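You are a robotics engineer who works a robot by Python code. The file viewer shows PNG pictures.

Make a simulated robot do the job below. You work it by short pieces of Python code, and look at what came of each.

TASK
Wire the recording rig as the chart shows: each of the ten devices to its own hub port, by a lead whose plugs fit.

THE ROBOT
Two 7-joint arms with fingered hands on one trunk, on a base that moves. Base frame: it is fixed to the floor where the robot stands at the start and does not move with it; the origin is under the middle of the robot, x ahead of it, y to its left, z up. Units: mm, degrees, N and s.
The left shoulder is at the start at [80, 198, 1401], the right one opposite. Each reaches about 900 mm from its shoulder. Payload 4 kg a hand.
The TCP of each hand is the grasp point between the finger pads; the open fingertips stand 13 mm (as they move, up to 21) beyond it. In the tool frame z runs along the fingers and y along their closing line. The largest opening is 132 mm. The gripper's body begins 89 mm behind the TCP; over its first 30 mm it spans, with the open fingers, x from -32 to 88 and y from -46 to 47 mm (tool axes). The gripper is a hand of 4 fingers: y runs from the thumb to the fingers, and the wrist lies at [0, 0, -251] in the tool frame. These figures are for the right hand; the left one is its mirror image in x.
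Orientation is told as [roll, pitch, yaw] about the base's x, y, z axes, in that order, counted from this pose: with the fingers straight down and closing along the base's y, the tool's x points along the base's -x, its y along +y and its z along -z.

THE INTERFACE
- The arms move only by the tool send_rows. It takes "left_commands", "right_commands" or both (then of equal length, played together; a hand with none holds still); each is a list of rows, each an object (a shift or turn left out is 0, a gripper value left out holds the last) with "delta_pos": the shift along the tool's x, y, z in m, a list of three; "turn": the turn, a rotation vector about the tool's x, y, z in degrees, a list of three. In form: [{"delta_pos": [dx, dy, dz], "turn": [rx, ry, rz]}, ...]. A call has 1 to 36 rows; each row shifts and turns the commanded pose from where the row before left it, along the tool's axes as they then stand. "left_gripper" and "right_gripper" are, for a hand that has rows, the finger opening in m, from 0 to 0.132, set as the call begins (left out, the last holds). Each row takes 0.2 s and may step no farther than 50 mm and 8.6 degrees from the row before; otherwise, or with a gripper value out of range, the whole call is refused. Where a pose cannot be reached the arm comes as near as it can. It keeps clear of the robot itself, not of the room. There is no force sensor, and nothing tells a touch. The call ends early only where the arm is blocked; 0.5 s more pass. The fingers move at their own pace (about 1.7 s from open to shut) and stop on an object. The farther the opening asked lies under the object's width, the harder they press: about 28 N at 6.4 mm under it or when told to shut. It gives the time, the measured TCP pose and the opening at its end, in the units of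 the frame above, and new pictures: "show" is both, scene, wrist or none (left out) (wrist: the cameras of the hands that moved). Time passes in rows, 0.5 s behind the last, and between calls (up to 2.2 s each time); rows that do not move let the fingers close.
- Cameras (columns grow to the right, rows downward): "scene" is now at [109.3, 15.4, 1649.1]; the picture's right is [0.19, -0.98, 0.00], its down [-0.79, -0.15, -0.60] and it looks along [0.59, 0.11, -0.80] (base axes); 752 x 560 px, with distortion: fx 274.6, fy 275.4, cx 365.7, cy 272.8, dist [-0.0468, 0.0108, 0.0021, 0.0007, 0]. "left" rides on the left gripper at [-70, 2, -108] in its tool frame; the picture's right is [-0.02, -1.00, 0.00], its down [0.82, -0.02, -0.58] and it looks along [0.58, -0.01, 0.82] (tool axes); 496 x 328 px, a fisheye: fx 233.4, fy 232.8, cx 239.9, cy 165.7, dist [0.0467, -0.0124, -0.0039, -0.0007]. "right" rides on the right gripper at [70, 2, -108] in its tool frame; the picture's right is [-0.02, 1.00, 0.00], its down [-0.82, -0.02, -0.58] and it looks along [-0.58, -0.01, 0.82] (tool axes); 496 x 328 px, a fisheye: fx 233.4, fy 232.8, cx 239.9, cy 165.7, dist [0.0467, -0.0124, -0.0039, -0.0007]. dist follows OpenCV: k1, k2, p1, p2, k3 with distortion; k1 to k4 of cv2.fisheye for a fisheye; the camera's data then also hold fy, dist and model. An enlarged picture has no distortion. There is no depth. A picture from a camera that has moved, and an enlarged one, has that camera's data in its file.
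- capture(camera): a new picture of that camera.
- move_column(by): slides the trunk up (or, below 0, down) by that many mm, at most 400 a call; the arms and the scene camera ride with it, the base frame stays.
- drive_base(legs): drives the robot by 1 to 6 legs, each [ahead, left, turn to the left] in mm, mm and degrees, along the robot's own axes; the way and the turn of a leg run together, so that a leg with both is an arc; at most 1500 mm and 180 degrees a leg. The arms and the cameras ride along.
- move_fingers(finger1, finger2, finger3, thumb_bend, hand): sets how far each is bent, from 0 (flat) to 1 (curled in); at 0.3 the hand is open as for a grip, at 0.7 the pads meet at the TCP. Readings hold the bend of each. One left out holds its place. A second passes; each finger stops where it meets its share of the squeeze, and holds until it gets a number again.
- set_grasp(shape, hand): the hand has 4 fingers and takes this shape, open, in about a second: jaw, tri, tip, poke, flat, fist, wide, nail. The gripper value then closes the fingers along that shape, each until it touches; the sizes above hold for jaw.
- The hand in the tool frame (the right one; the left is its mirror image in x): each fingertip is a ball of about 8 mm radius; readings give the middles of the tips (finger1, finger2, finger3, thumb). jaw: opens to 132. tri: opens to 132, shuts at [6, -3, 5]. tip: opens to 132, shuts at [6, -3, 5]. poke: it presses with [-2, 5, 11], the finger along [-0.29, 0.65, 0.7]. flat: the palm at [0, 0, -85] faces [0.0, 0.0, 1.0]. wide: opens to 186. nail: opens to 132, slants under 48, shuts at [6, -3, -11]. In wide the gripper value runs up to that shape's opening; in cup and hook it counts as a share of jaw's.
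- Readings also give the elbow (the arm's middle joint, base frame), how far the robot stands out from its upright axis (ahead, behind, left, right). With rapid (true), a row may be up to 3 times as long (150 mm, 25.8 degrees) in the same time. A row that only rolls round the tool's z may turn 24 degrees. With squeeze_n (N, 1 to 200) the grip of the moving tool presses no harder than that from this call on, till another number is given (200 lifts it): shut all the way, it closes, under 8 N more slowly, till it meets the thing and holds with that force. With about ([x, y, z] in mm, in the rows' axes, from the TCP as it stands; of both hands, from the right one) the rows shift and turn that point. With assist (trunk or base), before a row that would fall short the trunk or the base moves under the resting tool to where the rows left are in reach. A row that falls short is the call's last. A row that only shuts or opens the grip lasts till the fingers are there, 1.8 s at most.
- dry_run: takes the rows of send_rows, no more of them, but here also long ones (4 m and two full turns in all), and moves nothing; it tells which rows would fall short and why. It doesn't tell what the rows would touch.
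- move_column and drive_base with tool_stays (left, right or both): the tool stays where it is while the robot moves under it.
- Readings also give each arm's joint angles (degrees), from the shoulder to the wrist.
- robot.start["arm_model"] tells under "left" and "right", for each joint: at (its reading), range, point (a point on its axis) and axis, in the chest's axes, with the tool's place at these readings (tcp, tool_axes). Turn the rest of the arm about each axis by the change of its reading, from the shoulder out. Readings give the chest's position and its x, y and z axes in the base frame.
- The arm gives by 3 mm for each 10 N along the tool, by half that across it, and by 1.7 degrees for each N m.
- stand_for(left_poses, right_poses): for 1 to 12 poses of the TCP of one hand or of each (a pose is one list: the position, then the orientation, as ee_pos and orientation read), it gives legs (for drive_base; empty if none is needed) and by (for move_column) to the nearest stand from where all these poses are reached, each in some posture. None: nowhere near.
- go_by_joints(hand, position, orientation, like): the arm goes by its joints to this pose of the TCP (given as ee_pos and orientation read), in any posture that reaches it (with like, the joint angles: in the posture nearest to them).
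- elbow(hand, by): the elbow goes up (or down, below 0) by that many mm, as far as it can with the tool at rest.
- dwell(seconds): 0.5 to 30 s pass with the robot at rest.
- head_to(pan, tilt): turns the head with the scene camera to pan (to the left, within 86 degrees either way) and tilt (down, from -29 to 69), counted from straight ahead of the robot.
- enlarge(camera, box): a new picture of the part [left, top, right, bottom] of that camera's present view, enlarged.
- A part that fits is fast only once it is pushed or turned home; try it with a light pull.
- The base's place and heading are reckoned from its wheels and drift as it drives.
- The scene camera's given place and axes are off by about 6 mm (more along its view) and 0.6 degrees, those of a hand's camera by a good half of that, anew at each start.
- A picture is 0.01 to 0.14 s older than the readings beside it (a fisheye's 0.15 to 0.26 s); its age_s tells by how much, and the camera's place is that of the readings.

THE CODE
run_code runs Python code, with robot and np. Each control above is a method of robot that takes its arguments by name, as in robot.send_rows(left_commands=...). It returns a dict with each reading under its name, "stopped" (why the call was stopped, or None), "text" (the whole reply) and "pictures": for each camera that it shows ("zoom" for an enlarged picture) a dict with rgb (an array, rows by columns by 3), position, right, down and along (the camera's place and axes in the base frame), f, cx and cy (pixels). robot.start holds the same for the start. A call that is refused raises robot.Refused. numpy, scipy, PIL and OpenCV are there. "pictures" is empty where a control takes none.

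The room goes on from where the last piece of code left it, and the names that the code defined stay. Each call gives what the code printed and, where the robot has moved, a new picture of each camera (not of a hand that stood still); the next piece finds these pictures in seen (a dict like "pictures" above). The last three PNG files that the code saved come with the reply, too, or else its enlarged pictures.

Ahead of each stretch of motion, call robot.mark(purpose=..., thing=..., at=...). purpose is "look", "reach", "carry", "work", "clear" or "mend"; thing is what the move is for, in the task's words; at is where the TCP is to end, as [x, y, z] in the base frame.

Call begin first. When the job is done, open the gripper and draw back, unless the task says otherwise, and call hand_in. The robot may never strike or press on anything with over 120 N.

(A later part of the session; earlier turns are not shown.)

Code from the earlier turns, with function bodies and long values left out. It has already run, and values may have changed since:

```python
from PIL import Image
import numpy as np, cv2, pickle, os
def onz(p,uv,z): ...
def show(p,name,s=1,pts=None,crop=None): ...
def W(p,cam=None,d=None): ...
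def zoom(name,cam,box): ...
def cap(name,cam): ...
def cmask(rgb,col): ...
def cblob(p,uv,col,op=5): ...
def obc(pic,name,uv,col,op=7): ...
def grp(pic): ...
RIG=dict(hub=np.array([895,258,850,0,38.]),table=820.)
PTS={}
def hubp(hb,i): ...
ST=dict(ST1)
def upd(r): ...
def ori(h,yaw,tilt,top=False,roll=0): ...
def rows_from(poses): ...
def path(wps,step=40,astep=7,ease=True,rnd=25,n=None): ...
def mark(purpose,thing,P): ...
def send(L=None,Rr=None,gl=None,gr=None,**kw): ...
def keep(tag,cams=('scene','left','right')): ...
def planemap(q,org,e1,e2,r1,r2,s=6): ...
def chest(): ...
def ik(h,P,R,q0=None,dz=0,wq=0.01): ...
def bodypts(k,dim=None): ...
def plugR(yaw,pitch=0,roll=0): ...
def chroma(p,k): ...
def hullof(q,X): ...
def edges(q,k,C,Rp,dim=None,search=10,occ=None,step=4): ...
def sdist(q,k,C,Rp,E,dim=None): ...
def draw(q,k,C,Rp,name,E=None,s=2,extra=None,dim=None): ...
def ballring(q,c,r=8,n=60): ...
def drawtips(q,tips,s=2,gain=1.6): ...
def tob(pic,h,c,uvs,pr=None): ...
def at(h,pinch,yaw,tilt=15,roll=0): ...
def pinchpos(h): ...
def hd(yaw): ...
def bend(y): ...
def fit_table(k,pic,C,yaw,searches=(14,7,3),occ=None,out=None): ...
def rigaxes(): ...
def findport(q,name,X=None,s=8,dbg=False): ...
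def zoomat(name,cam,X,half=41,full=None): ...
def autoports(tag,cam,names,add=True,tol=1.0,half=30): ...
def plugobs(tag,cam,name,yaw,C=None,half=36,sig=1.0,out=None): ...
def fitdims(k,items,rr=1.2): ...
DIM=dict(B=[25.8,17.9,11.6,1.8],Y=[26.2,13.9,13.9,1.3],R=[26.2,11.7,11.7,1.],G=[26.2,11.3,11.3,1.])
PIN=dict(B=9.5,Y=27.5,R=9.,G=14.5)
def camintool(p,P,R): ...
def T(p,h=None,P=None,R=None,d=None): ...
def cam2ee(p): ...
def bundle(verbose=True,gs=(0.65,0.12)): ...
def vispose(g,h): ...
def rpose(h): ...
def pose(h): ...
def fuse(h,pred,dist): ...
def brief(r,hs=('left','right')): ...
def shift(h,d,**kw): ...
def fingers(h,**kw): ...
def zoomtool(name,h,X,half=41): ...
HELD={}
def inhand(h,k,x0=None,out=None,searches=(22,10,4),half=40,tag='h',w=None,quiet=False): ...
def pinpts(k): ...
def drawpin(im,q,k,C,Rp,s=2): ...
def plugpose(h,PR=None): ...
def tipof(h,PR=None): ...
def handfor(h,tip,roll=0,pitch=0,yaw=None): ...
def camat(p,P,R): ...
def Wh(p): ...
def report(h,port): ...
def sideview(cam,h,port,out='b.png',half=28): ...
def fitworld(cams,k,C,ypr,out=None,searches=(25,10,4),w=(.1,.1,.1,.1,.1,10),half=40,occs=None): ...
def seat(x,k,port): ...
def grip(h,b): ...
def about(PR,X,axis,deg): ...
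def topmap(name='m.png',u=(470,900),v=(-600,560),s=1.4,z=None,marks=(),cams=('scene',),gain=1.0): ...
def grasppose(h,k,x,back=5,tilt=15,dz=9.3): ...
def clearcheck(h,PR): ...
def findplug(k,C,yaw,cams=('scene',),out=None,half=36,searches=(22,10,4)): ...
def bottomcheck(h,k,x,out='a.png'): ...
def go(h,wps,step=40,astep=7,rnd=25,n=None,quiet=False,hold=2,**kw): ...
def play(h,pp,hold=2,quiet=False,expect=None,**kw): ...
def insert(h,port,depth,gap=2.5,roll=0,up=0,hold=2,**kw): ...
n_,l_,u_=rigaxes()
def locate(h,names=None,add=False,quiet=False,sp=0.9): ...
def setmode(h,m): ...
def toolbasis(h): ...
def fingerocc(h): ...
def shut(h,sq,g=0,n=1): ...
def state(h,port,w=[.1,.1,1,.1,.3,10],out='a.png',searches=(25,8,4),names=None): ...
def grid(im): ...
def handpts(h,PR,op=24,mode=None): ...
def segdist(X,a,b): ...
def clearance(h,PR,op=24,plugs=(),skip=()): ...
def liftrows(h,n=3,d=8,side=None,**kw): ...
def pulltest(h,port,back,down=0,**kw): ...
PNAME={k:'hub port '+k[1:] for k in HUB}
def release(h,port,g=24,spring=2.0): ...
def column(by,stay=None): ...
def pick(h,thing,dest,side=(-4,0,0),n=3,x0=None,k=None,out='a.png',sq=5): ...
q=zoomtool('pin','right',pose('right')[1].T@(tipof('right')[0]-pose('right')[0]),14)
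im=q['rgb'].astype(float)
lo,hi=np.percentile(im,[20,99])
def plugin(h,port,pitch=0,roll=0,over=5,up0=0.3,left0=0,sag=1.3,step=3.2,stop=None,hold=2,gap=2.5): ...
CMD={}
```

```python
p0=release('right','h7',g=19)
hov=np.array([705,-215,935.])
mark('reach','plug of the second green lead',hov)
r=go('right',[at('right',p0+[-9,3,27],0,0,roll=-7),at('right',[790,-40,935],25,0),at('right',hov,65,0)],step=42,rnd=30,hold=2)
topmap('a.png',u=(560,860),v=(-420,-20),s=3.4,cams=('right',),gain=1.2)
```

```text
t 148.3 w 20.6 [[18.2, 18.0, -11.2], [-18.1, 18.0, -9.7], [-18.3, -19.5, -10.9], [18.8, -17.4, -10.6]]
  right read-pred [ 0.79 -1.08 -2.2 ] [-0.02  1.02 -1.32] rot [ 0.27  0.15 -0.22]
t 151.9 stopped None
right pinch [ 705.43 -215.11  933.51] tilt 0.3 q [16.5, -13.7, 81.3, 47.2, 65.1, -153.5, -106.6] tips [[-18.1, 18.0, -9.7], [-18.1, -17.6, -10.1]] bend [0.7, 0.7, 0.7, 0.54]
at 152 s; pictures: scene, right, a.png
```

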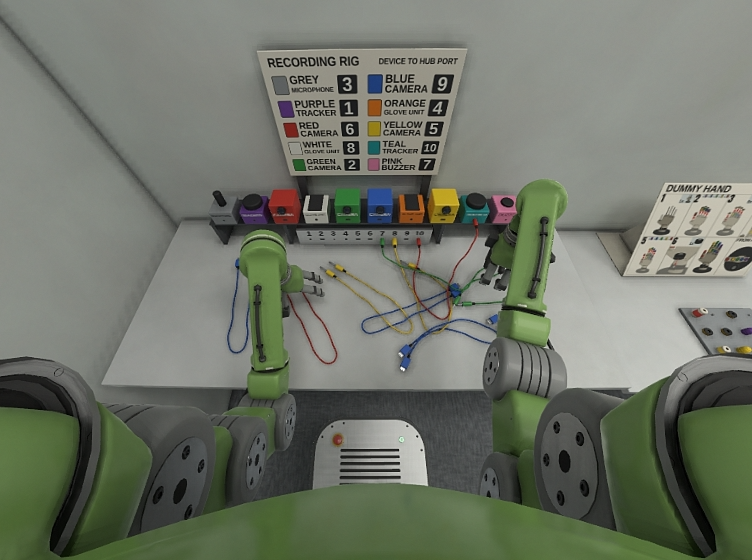

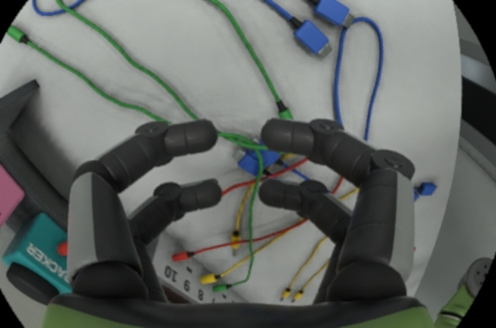

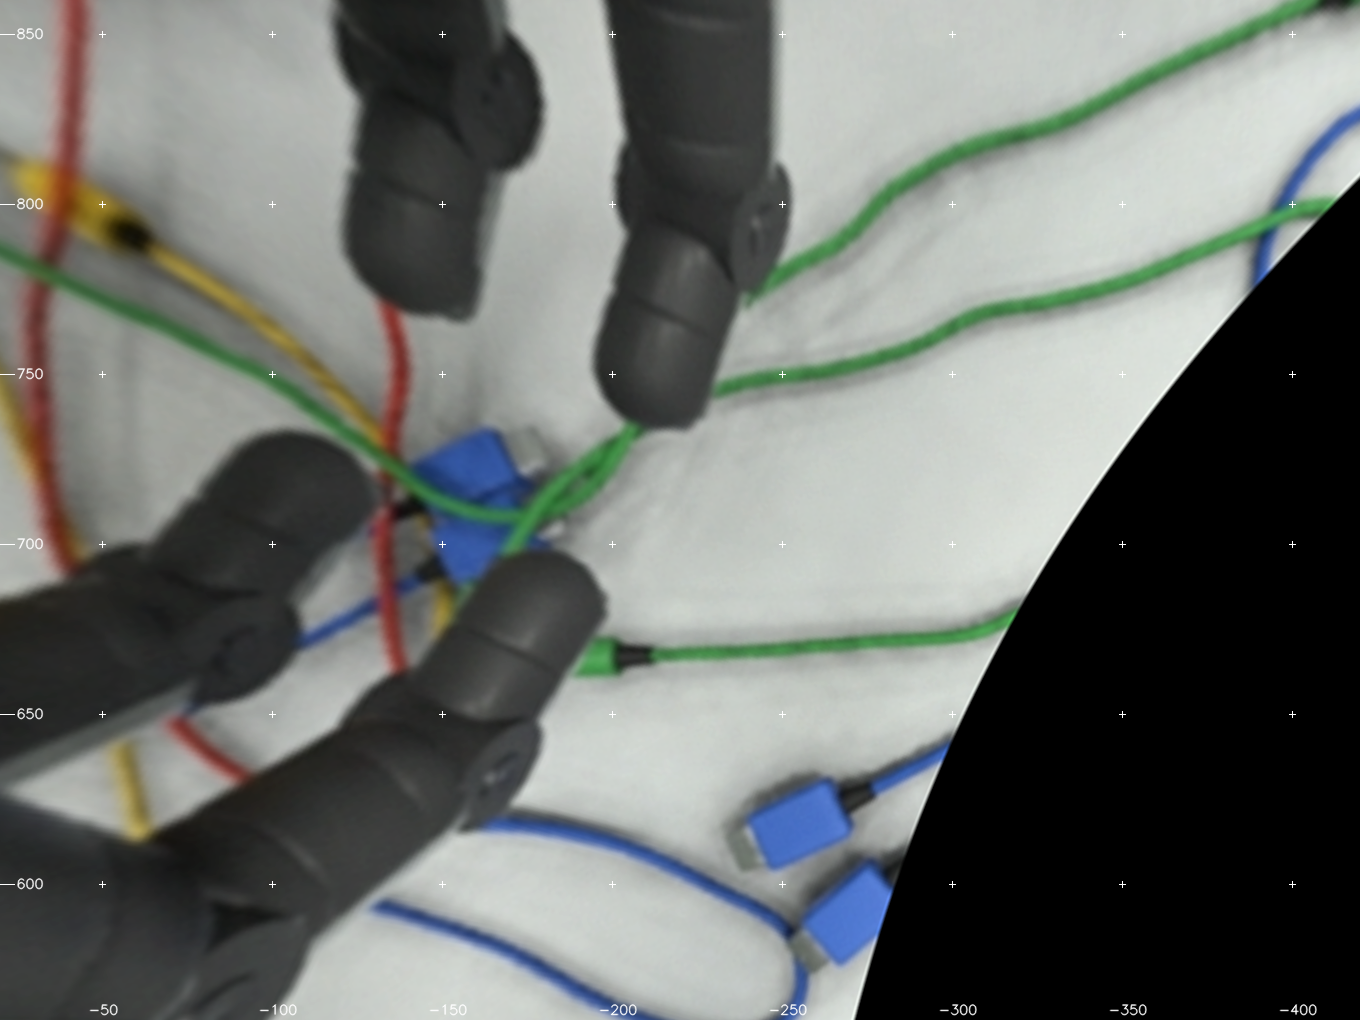

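```python
q=W(zoomat('kz','scene',np.array([700,-170,825.]),30)); show(q,'a.png',s=2)
q=Wh(zoomat('kz2','right',np.array([700,-175,835.]),45,Wh(cap('_fright','right')))); show(q,'b.png',s=2)
```

```text
at 152 s; pictures: a.png, b.png
```

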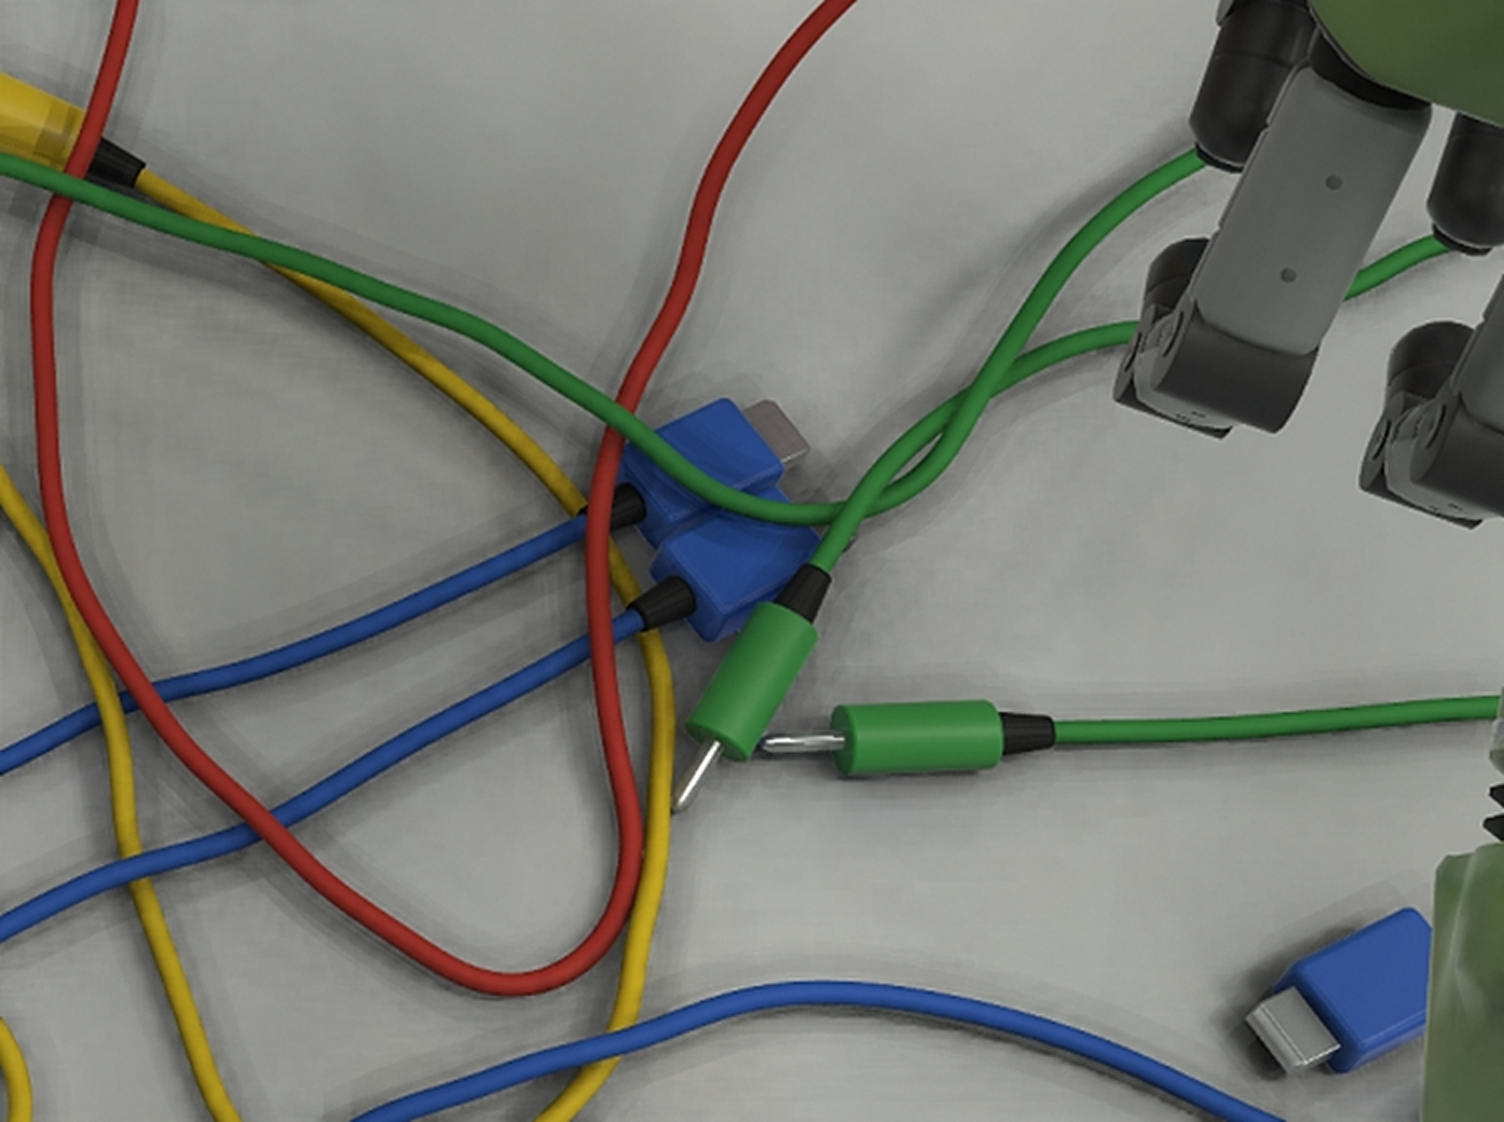

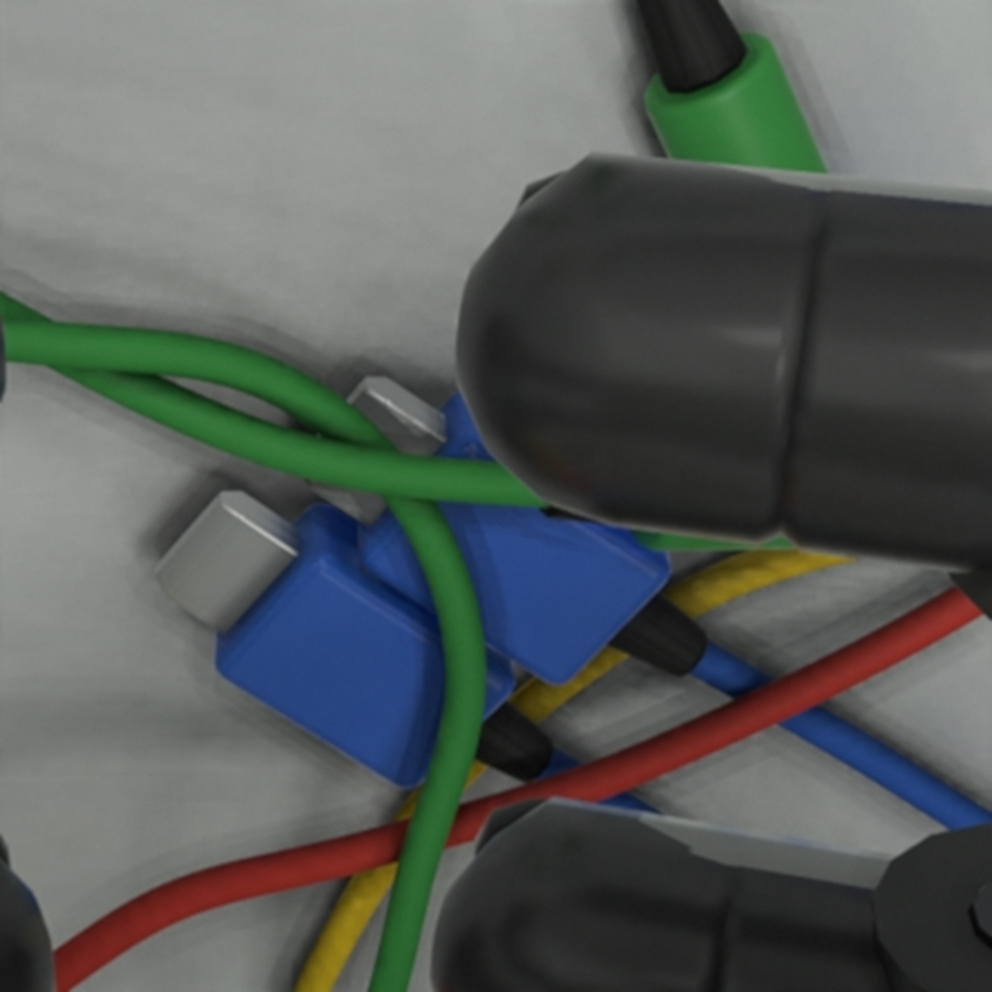

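```python
XB=findplug('G',[872,-430],-63,cams=('right',),out='a.png',half=25)
topmap('b.png',u=(540,920),v=(-520,-60),s=3)
def boxd(X,lo,hi): return np.linalg.norm(np.maximum(np.maximum(lo-X,X-hi),0),axis=1)
def bodypoints(h,PR):
    s=1 if h=='right' else -1; g=np.array([[x,y,z] for x in np.linspace(-32,32,9) for y in np.linspace(-46,46,11) for z in(-86,-95,-105,-119)]+[[s*x,y,z] for x in(50,60,70,80,88) for y in(-13,0,15) for z in(-95,-105,-119,-130)])
    return PR[0]+g@PR[1].T
def shelfclear(h,PR,op=20):
    X,r=handpts(h,PR,op); B=bodypoints(h,PR); X=np.vstack([X,B]); r=np.r_[r,np.zeros(len(B))]
    return {n:round(float((boxd(X,np.array(lo),np.array(hi))-r).min()),1) for n,lo,hi in[('leg',[881,-371,820],[990,-358,914]),('shelf',[878,-375,913],[990,560,923]),('pink',[879,-352,922],[950,-284,970])]}
for yw in(-50,-60,-70,-80,-90):
    G=XB[:3]-5*hd(XB[3]); G[2]=RIG['table']+9.3; print(yw,shelfclear('right',at('right',G,yw,0)),ik('right',*at('right',G,yw,0)))
```

```text
plug [ 867.58 -426.53  826.24  -66.28   -0.      0.  ] n [84] res 0.73
-50 {'leg': -8.9, 'shelf': -0.1, 'pink': 9.7} (array([ 27.52,  71.86, -12.05,  18.85,  26.61, -90.17, -40.98]), np.float64(11.115062339443442))
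-60 {'leg': -9.8, 'shelf': -6.5, 'pink': 3.7} (array([ 27.26,  71.88, -12.06,  18.84,  26.5 , -89.9 , -30.84]), np.float64(11.92944122017578))
-70 {'leg': -9.8, 'shelf': -11.0, 'pink': 7.2} (array([ 27.04,  71.89, -12.06,  18.84,  26.36, -89.54, -20.76]), np.float64(13.009883717678974))
-80 {'leg': -5.3, 'shelf': -7.7, 'pink': 10.5} (array([ 26.85,  71.91, -12.07,  18.85,  26.18, -89.11, -10.74]), np.float64(14.322328486453761))
-90 {'leg': 1.0, 'shelf': -3.0, 'pink': 0.0} (array([ 26.71,  71.93, -12.07,  18.84,  25.99, -88.61,  -0.79]), np.float64(15.825654942052463))
at 152 s; pictures: a.png, b.png
```

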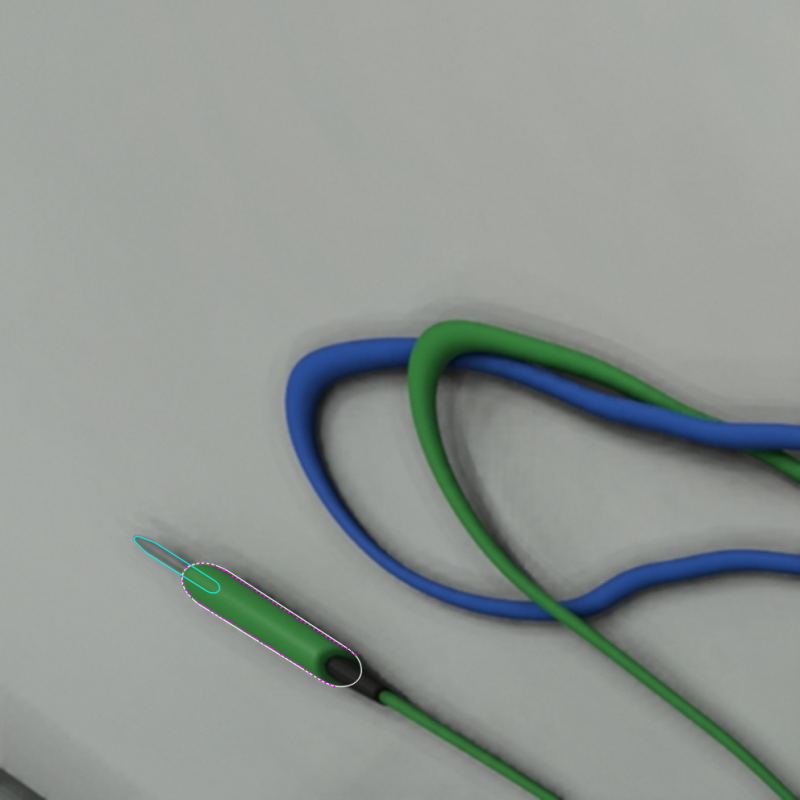

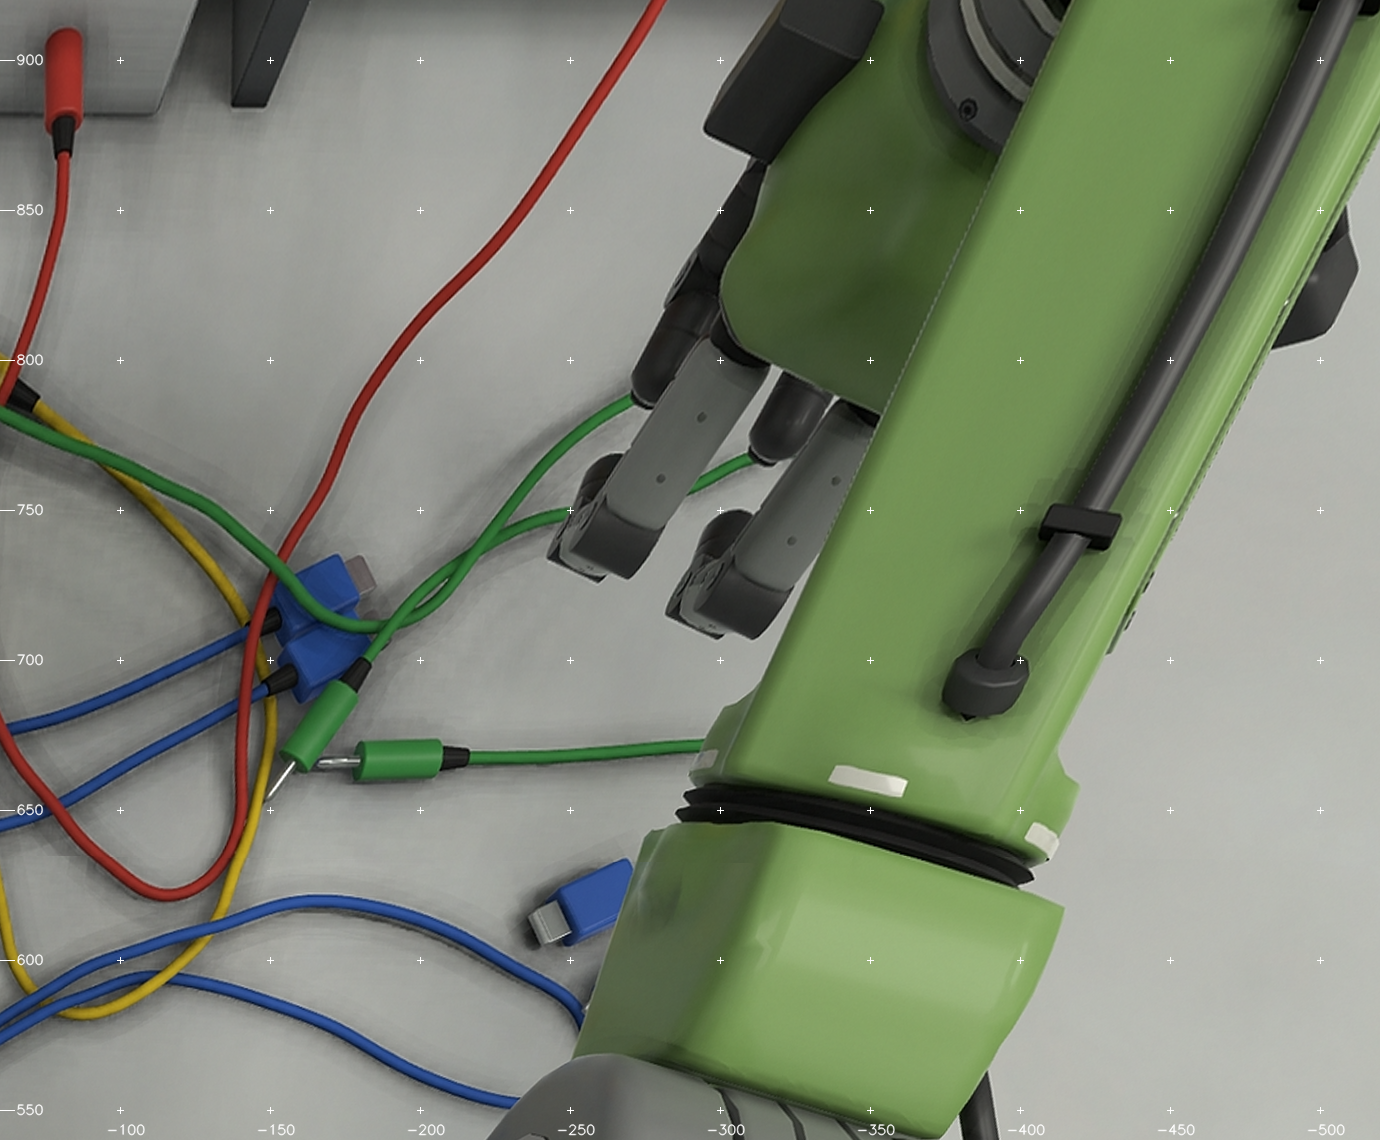

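```python
hov=np.array([768,-312,860.]); print(ik('right',*at('right',hov,101,0)),ik('right',*at('right',[745,-470,845],92,0)))
mark('reach','cord of the second green lead, to free it from the first',hov)
r=go('right',[at('right',[750,-290,900],92,0),at('right',hov,101,0)],step=36,rnd=25,hold=2)
topmap('a.png',u=(660,880),v=(-460,-180),s=4,cams=('right',),gain=1.2,z=RIG['table']+2.5)
```

```text
(array([  24.1 ,   19.3 ,   42.34,   41.52,   46.68, -129.55, -168.5 ]), np.float64(0.0045779837024866425)) (array([  38.55,   53.32,  -12.08,   59.67,   43.31, -125.88, -172.  ]), np.float64(18.209934478495594))
  right read-pred [ 0.51 -0.18  0.1 ] [-0.48  1.7  -0.82] rot [0.06 0.34 0.05]
t 153.9 stopped None
right pinch [ 768.06 -311.47  859.78] tilt 0.3 q [24.3, 21.5, 34.6, 49.5, 49.8, -134.2, -165.7] tips [[-18.1, 18.0, -9.7], [-18.1, -17.6, -10.1]] bend [0.7, 0.7, 0.7, 0.54]
at 154 s; pictures: scene, right, a.png
```

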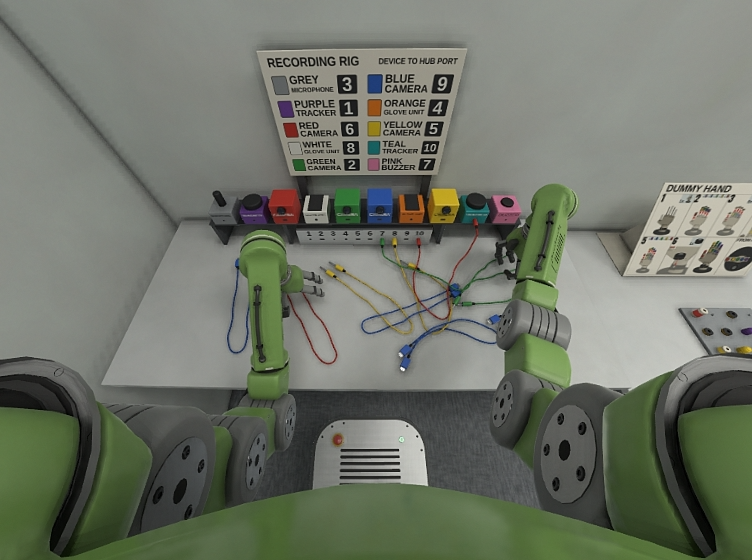

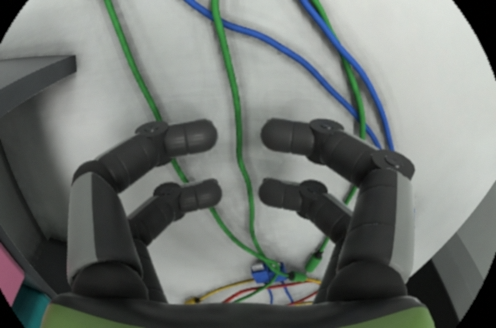

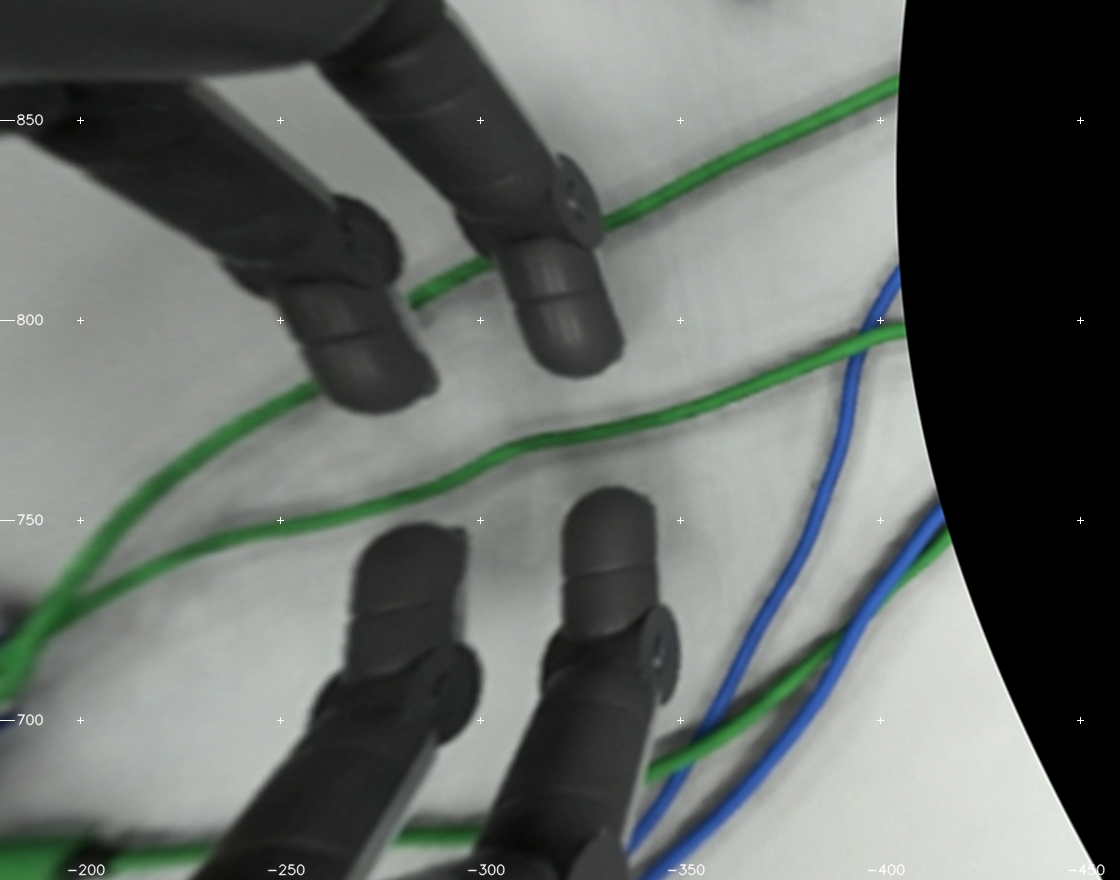

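```python
G=np.array([768.6,-312,RIG['table']+8.6])
r=go('right',[at('right',G,101,0)],step=11,hold=1)
r=shut('right',8)
mark('work','cord of the second green lead: draw it out of the first',[752,-440,842])
r=go('right',[at('right',G+[0,-6,9],100,0),at('right',[752,-440,842],80,0)],step=18,rnd=8,hold=2)
topmap('a.png',u=(540,920),v=(-520,-60),s=3)
```

```text
right read-pred [ 0.86 -1.08 -0.61] [ 0.72 -0.22 -0.98] rot [ 0.05 -0.2   0.07]
t 155.1 stopped None
right pinch [ 768.96 -312.36  828.49] tilt 0.2 q [24.4, 22.4, 29.6, 49.9, 45.3, -127.1, -170.4] tips [[-18.4, 18.1, -11.1], [-18.0, -17.5, -10.9]] bend [0.7, 0.7, 0.7, 0.54]
t 156.4 w 0.0 [[17.8, 7.1, -8.3], [-17.6, 7.1, -9.4], [-17.8, -6.9, -8.8], [18.8, -8.0, -8.6]]
  right read-pred [ 0.76 -0.53 -1.3 ] [ 0.36  1.32 -1.76] rot [ 0.1  -0.04 -0.09]
t 159.0 stopped None
right pinch [ 752.39 -439.76  841.02] tilt 0.1 q [37.2, 37.0, 21.7, 38.3, 40.7, -119.5, -166.6] tips [[-17.6, 7.1, -9.4], [-17.8, -6.9, -8.8]] bend [0.75, 0.75, 0.74, 0.62]
at 159 s; pictures: scene, right, a.png
```

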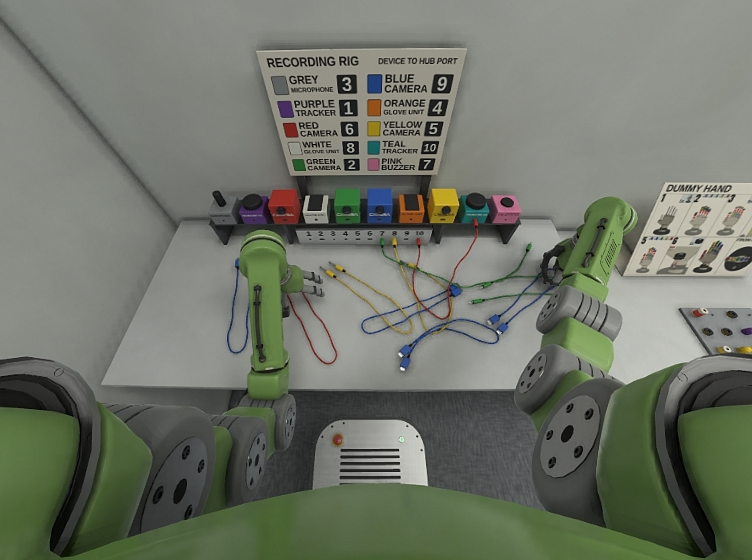

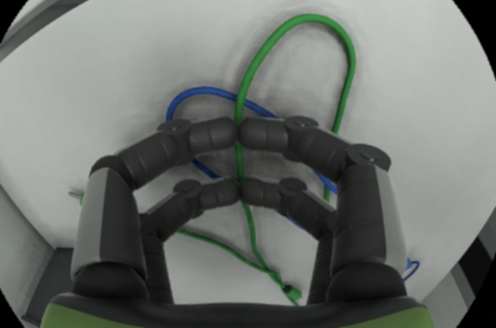

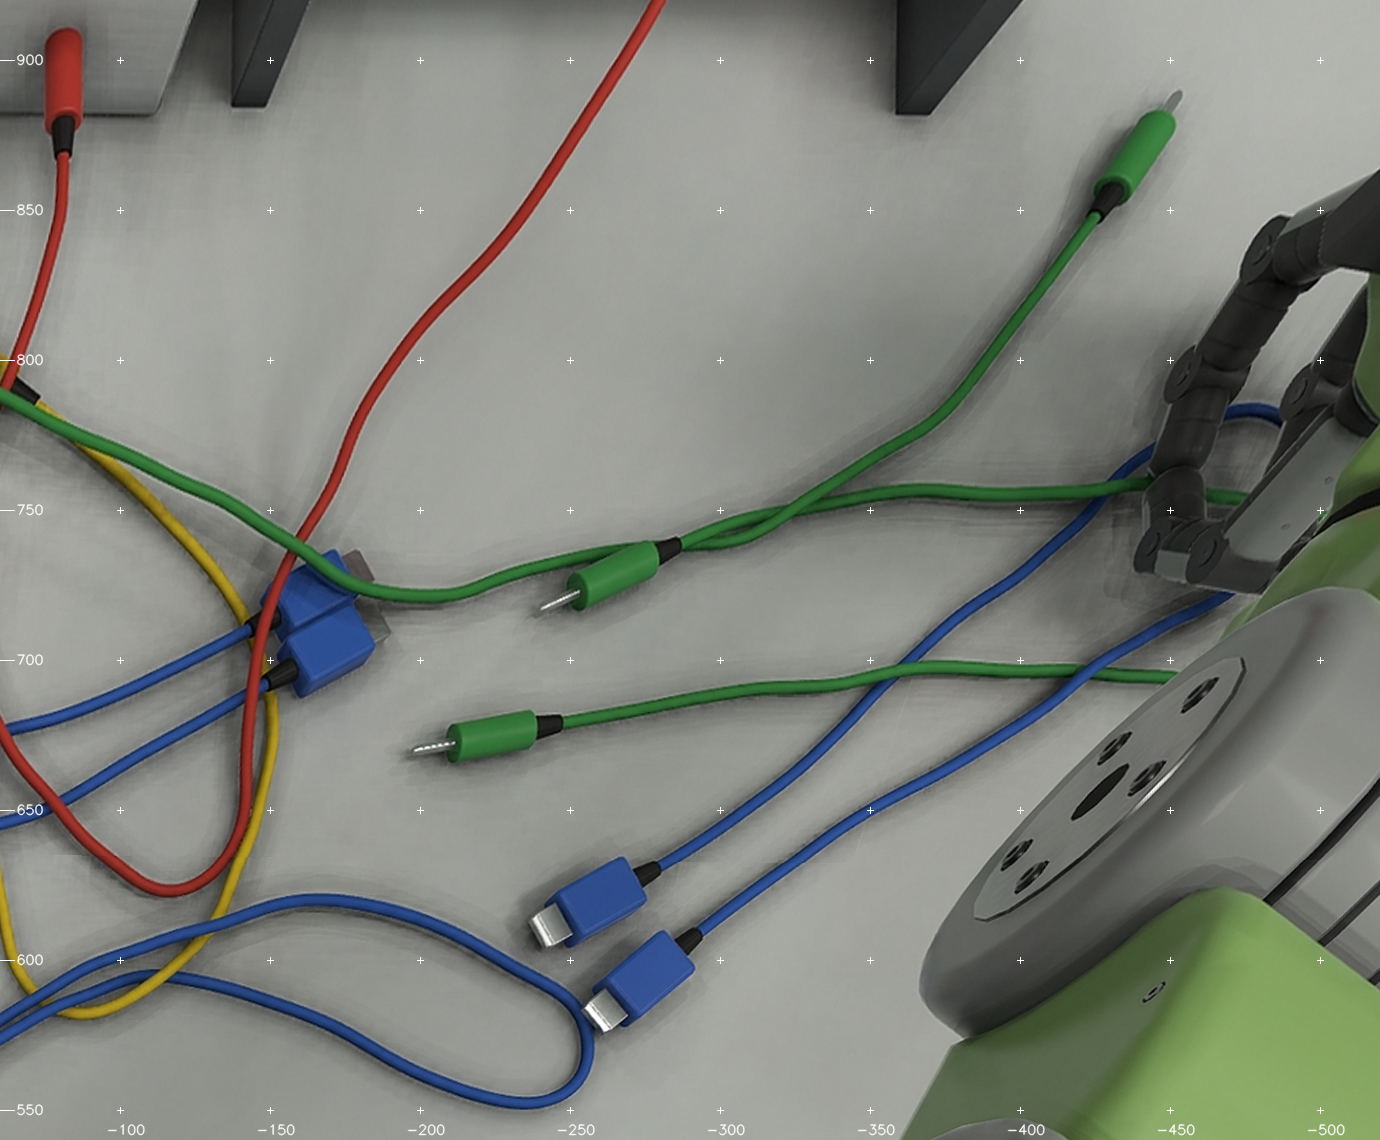

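```python
print(ik('right',*at('right',[635,-475,846],50,0)))
mark('work','cord of the second green lead: draw it out of the first',[635,-475,846])
r=go('right',[at('right',[700,-450,848],66,0),at('right',[635,-475,846],50,0)],step=18,rnd=20,hold=2)
topmap('a.png',u=(540,920),v=(-520,-60),s=3)
```

```text
(array([  48.36,   12.48,   43.04,   49.37,   48.57, -132.41, -139.88]), np.float64(0.0024414826859581852))
  right read-pred [-0.93 -0.89 -1.3 ] [-0.89  0.37 -0.28] rot [-0.23 -0.17 -0.14]
t 161.3 stopped None
right pinch [ 634.39 -475.16  845.44] tilt 0.3 q [48.8, 12.2, 42.7, 50.3, 48.7, -132.5, -140.1] tips [[-17.6, 7.1, -9.4], [-17.8, -6.9, -8.8]] bend [0.75, 0.75, 0.74, 0.62]
at 162 s; pictures: scene, right, a.png
```

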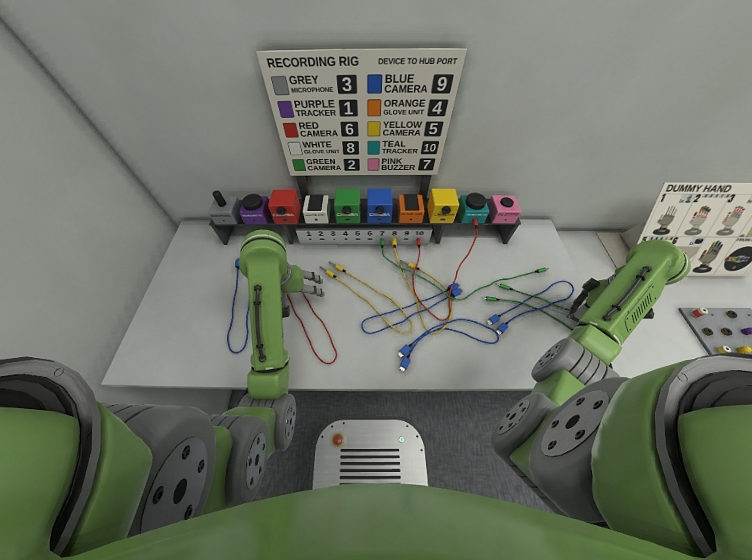

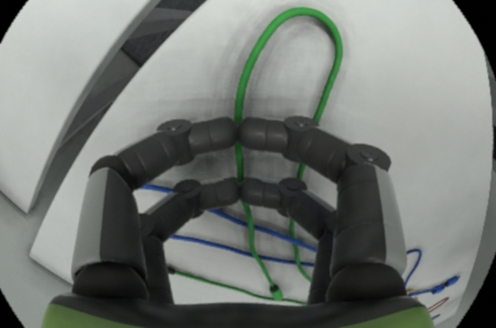

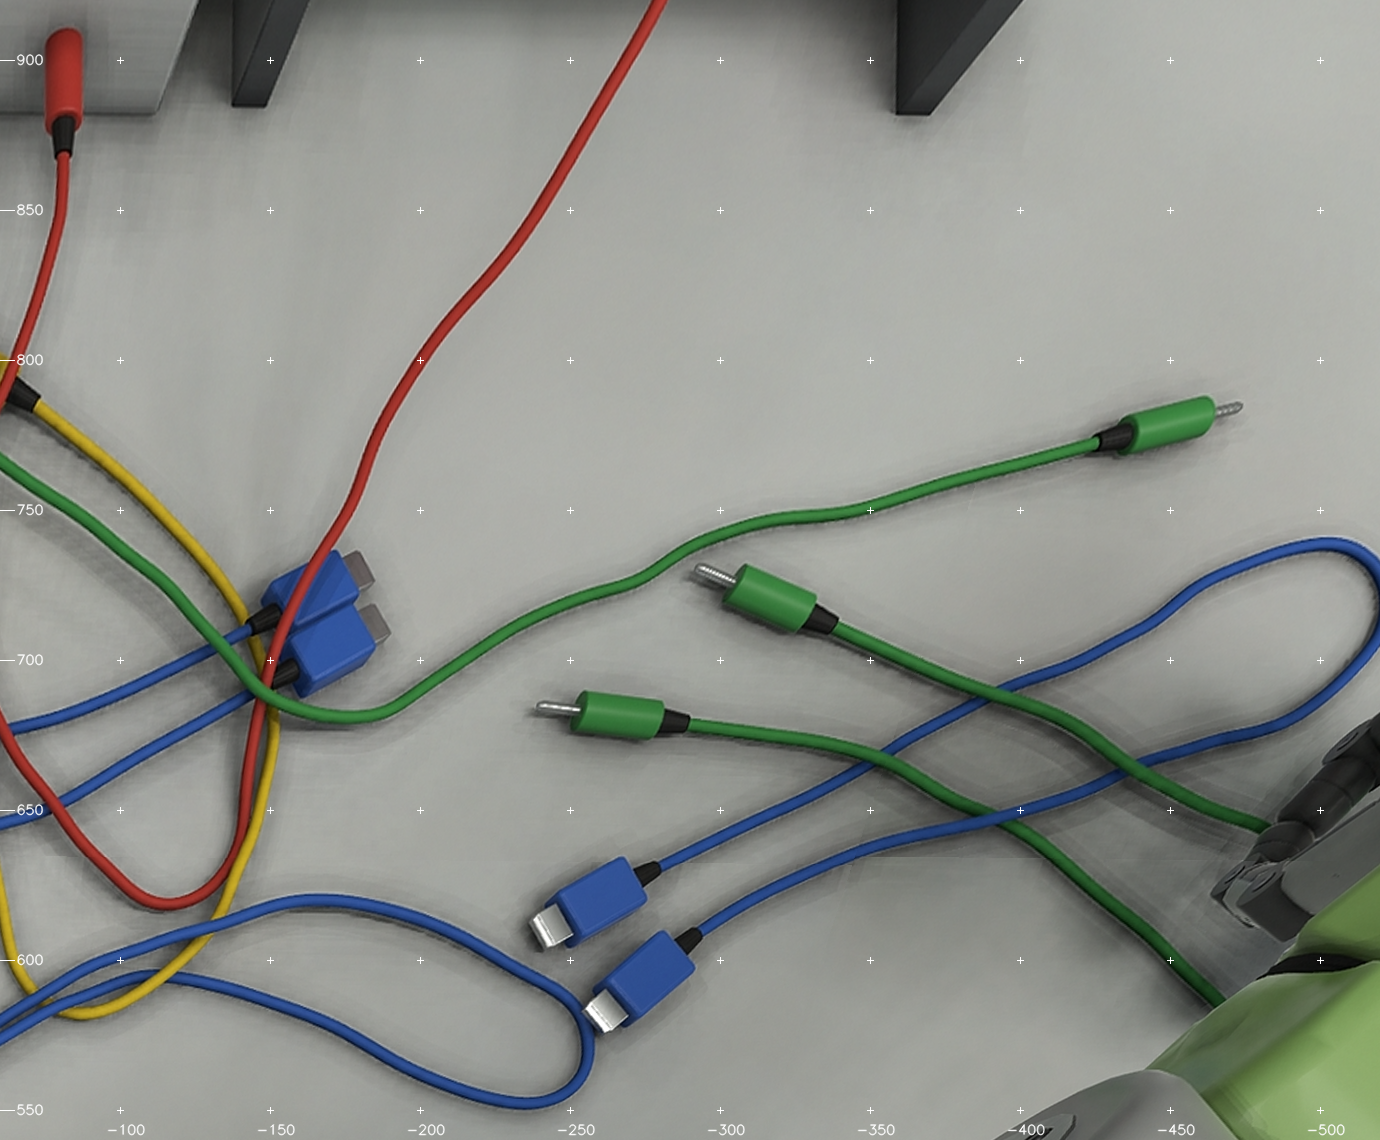

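```python
p=zoom('rz','scene',[520,230,752,410]); show(p,'a.png',s=1.6)
q=W(p)
for uv in[(520,262),(560,250),(690,330),(700,460),(340,400)]: print(uv,onz(q,uv,820))
q=Wh(cap('r','right'))
for uv in[(300,12),(240,100),(345,60),(150,30),(190,5),(60,170)]: print(uv,onz(q,uv,822))
for P in([520,-620,860],[545,-660,860],[500,-640,860]): print(ik('right',*at('right',P,55,0)))
```

```text
(520, 262) [ 629.19 -806.33  820.  ]
(560, 250) [ 640.78 -850.63  820.  ]
(690, 330) [ 563.7  -910.03  820.  ]
(700, 460) [ 456.71 -835.25  820.  ]
(340, 400) [ 506.33 -576.02  820.  ]
(300, 12) [ 551.95 -525.71  822.  ]
(240, 100) [ 604.46 -509.48  822.  ]
(345, 60) [ 546.94 -491.86  822.  ]
(150, 30) [ 611.65 -568.78  822.  ]
(190, 5) [ 588.91 -562.57  822.  ]
(60, 170) [ 742.48 -567.41  822.  ]
(array([  67.11,   33.69,   26.57,   40.14,   43.78, -124.92, -168.42]), np.float64(0.003038047882610859))
(array([  66.23,   61.68,  -12.  ,   45.17,   38.29, -115.82, -172.  ]), np.float64(3.69015344460541))
(array([  69.72,   38.82,   20.22,   40.34,   42.81, -123.31, -172.  ]), np.float64(0.00510725844934945))
at 162 s; pictures: a.png
```

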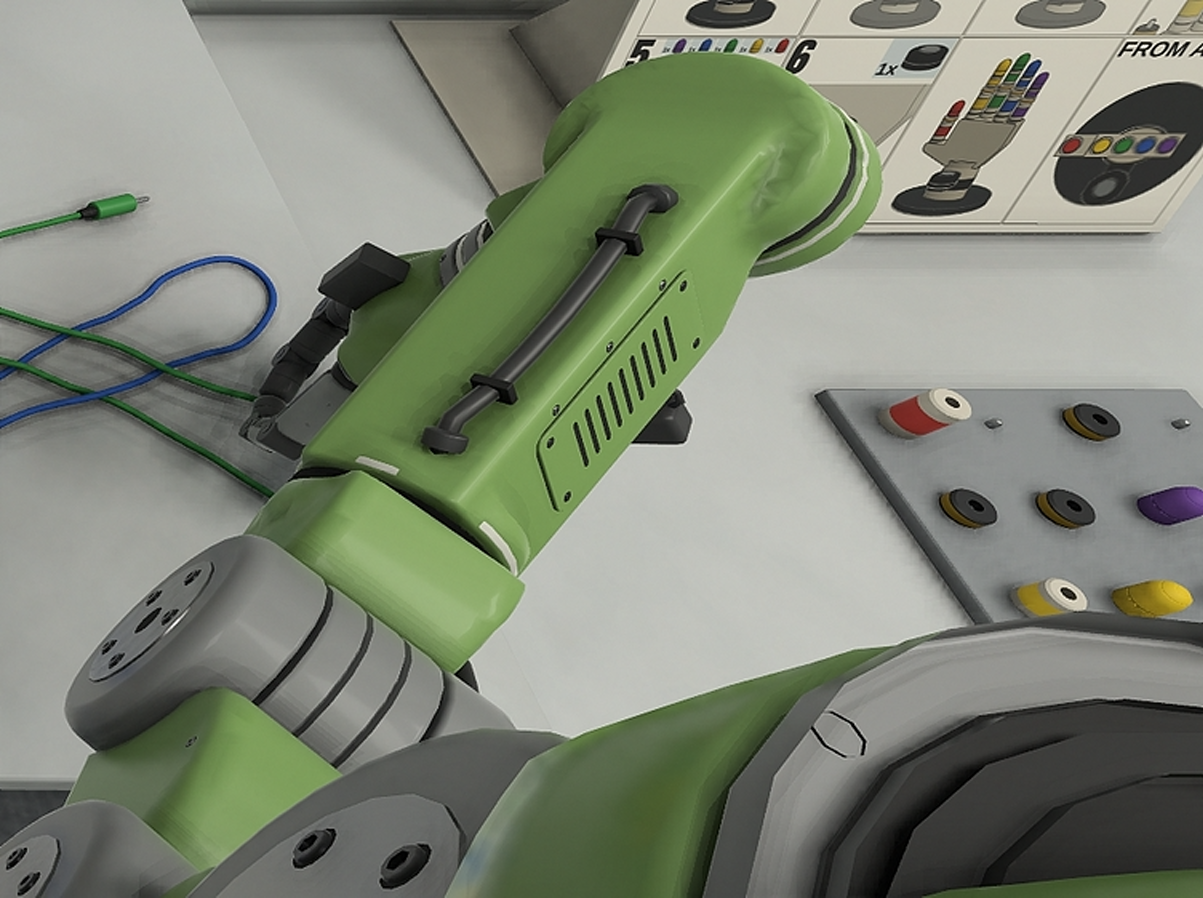

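```python
tg=np.array([528,-628,858.])
mark('work','cord of the second green lead: draw it out from under the blue lead',tg)
r=go('right',[at('right',tg,52,0)],step=22,hold=2)
topmap('a.png',u=(440,840),v=(-680,-200),s=2.8)
```

```text
right read-pred [ 0.01 -2.29  0.7 ] [-0.47 -1.47  0.34] rot [0.28 0.09 0.12]
t 164.1 stopped None
right pinch [ 527.81 -629.47  858.45] tilt 0.3 q [67.1, 38.3, 23.4, 36.5, 42.0, -121.7, -167.4] tips [[-17.9, 6.2, -9.2], [-17.8, -6.9, -8.8]] bend [0.75, 0.75, 0.74, 0.62]
at 165 s; pictures: scene, right, a.png
```

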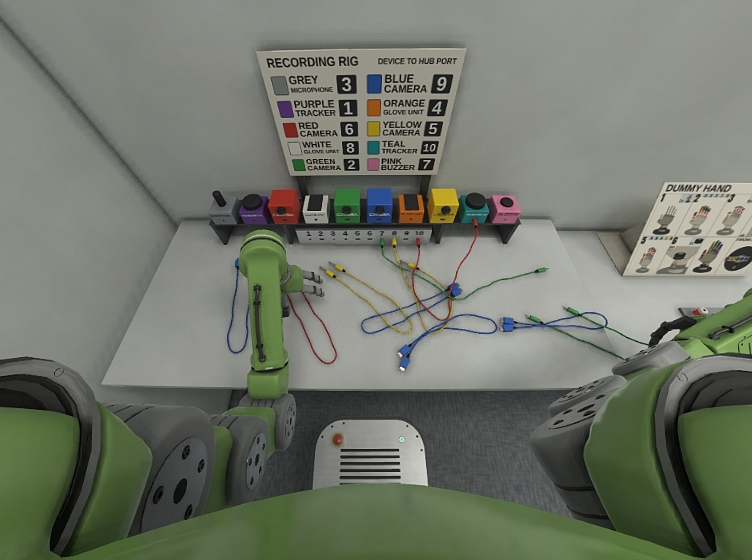

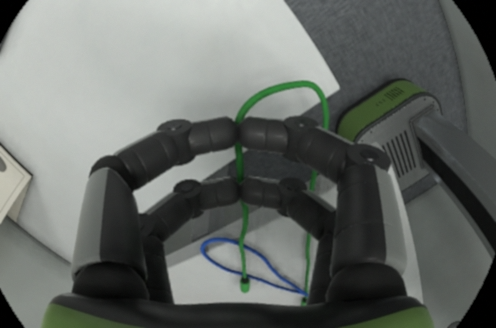

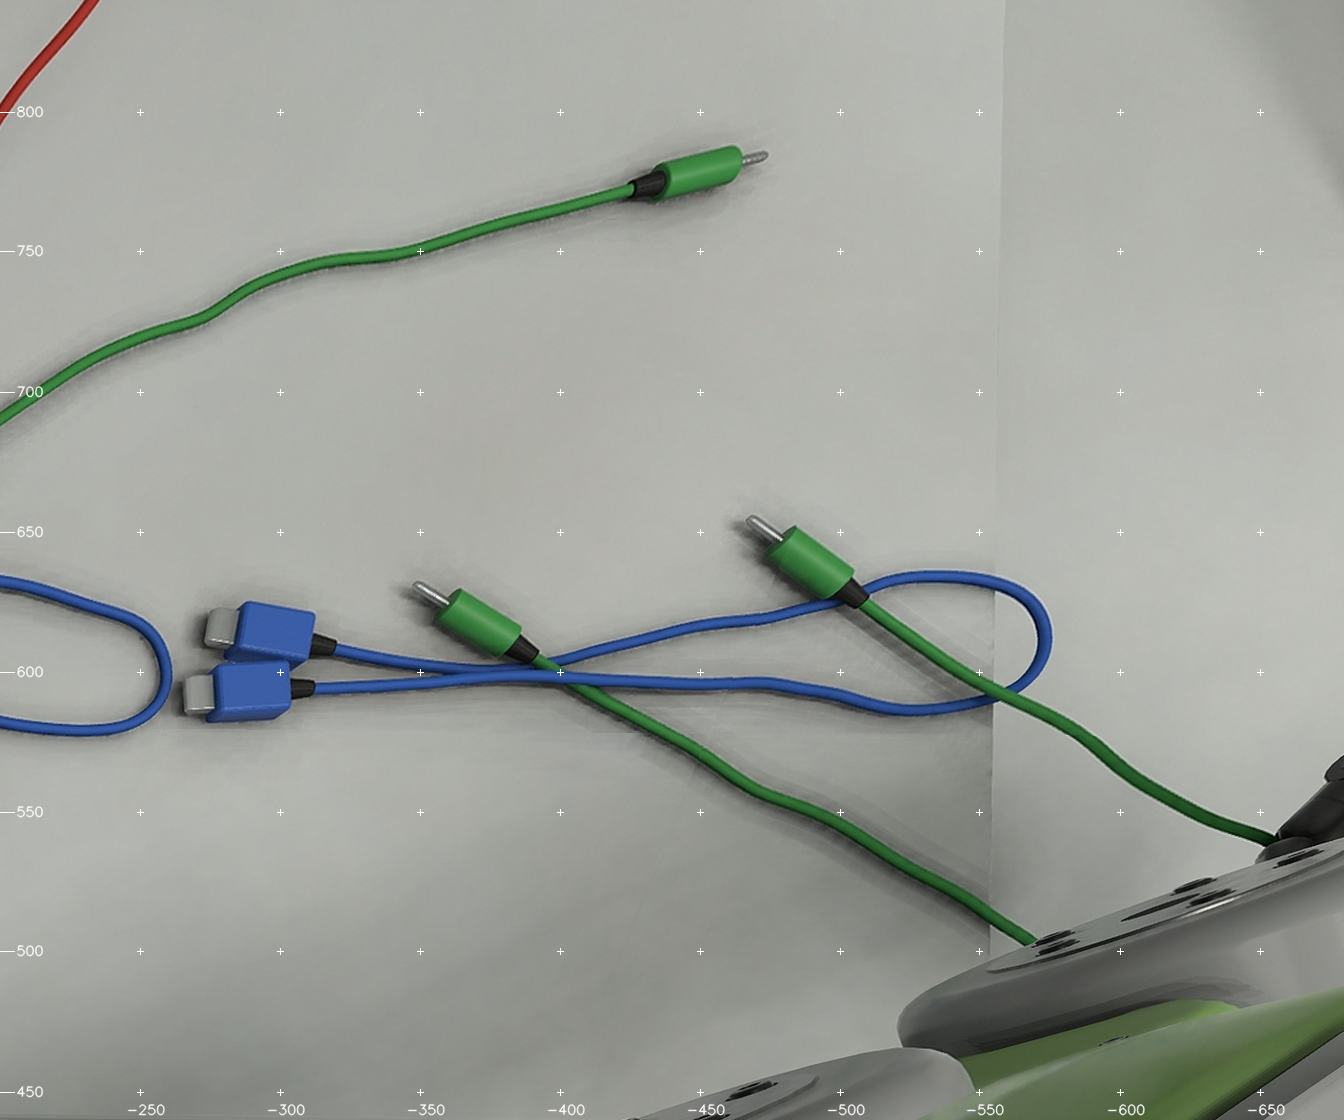

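```python
tg=np.array([545,-605,1105.]); PR=at('right',tg,42,0,roll=-25); print(ik('right',*PR))
pp=path([pose('right'),PR],step=28); d=robot.dry_run(right_commands=rows_from(pp)); print(d['text'][:400])
mark('work','cord of the second green lead: lift it out of the blue lead',PR[0])
r=play('right',pp,hold=3)
topmap('a.png',u=(440,840),v=(-680,-200),s=2.8)
```

```text
(array([  68.04,   15.19,   72.67,   45.71,   63.81, -141.36, -140.46]), np.float64(0.0031634139041397074))
every row is in reach
right fingertips at the last pose, as now bent (base frame): [[624.0, -514.0, 1101.0], [647.0, -486.0, 1101.0], [656.0, -493.0, 1107.0], [634.0, -522.0, 1107.0]]
  right read-pred [-0.18  0.18  0.94] [-0.45  0.19  0.14] rot [-0.09 -0.15  0.24]
t 169.4 stopped None
right pinch [ 544.65 -604.79 1105.46] tilt 25.2 q [68.4, 16.5, 68.8, 49.7, 66.4, -144.0, -138.5] tips [[-17.9, 6.2, -9.2], [-17.8, -6.9, -8.8]] bend [0.75, 0.75, 0.74, 0.62]
at 170 s; pictures: scene, right, a.png
```

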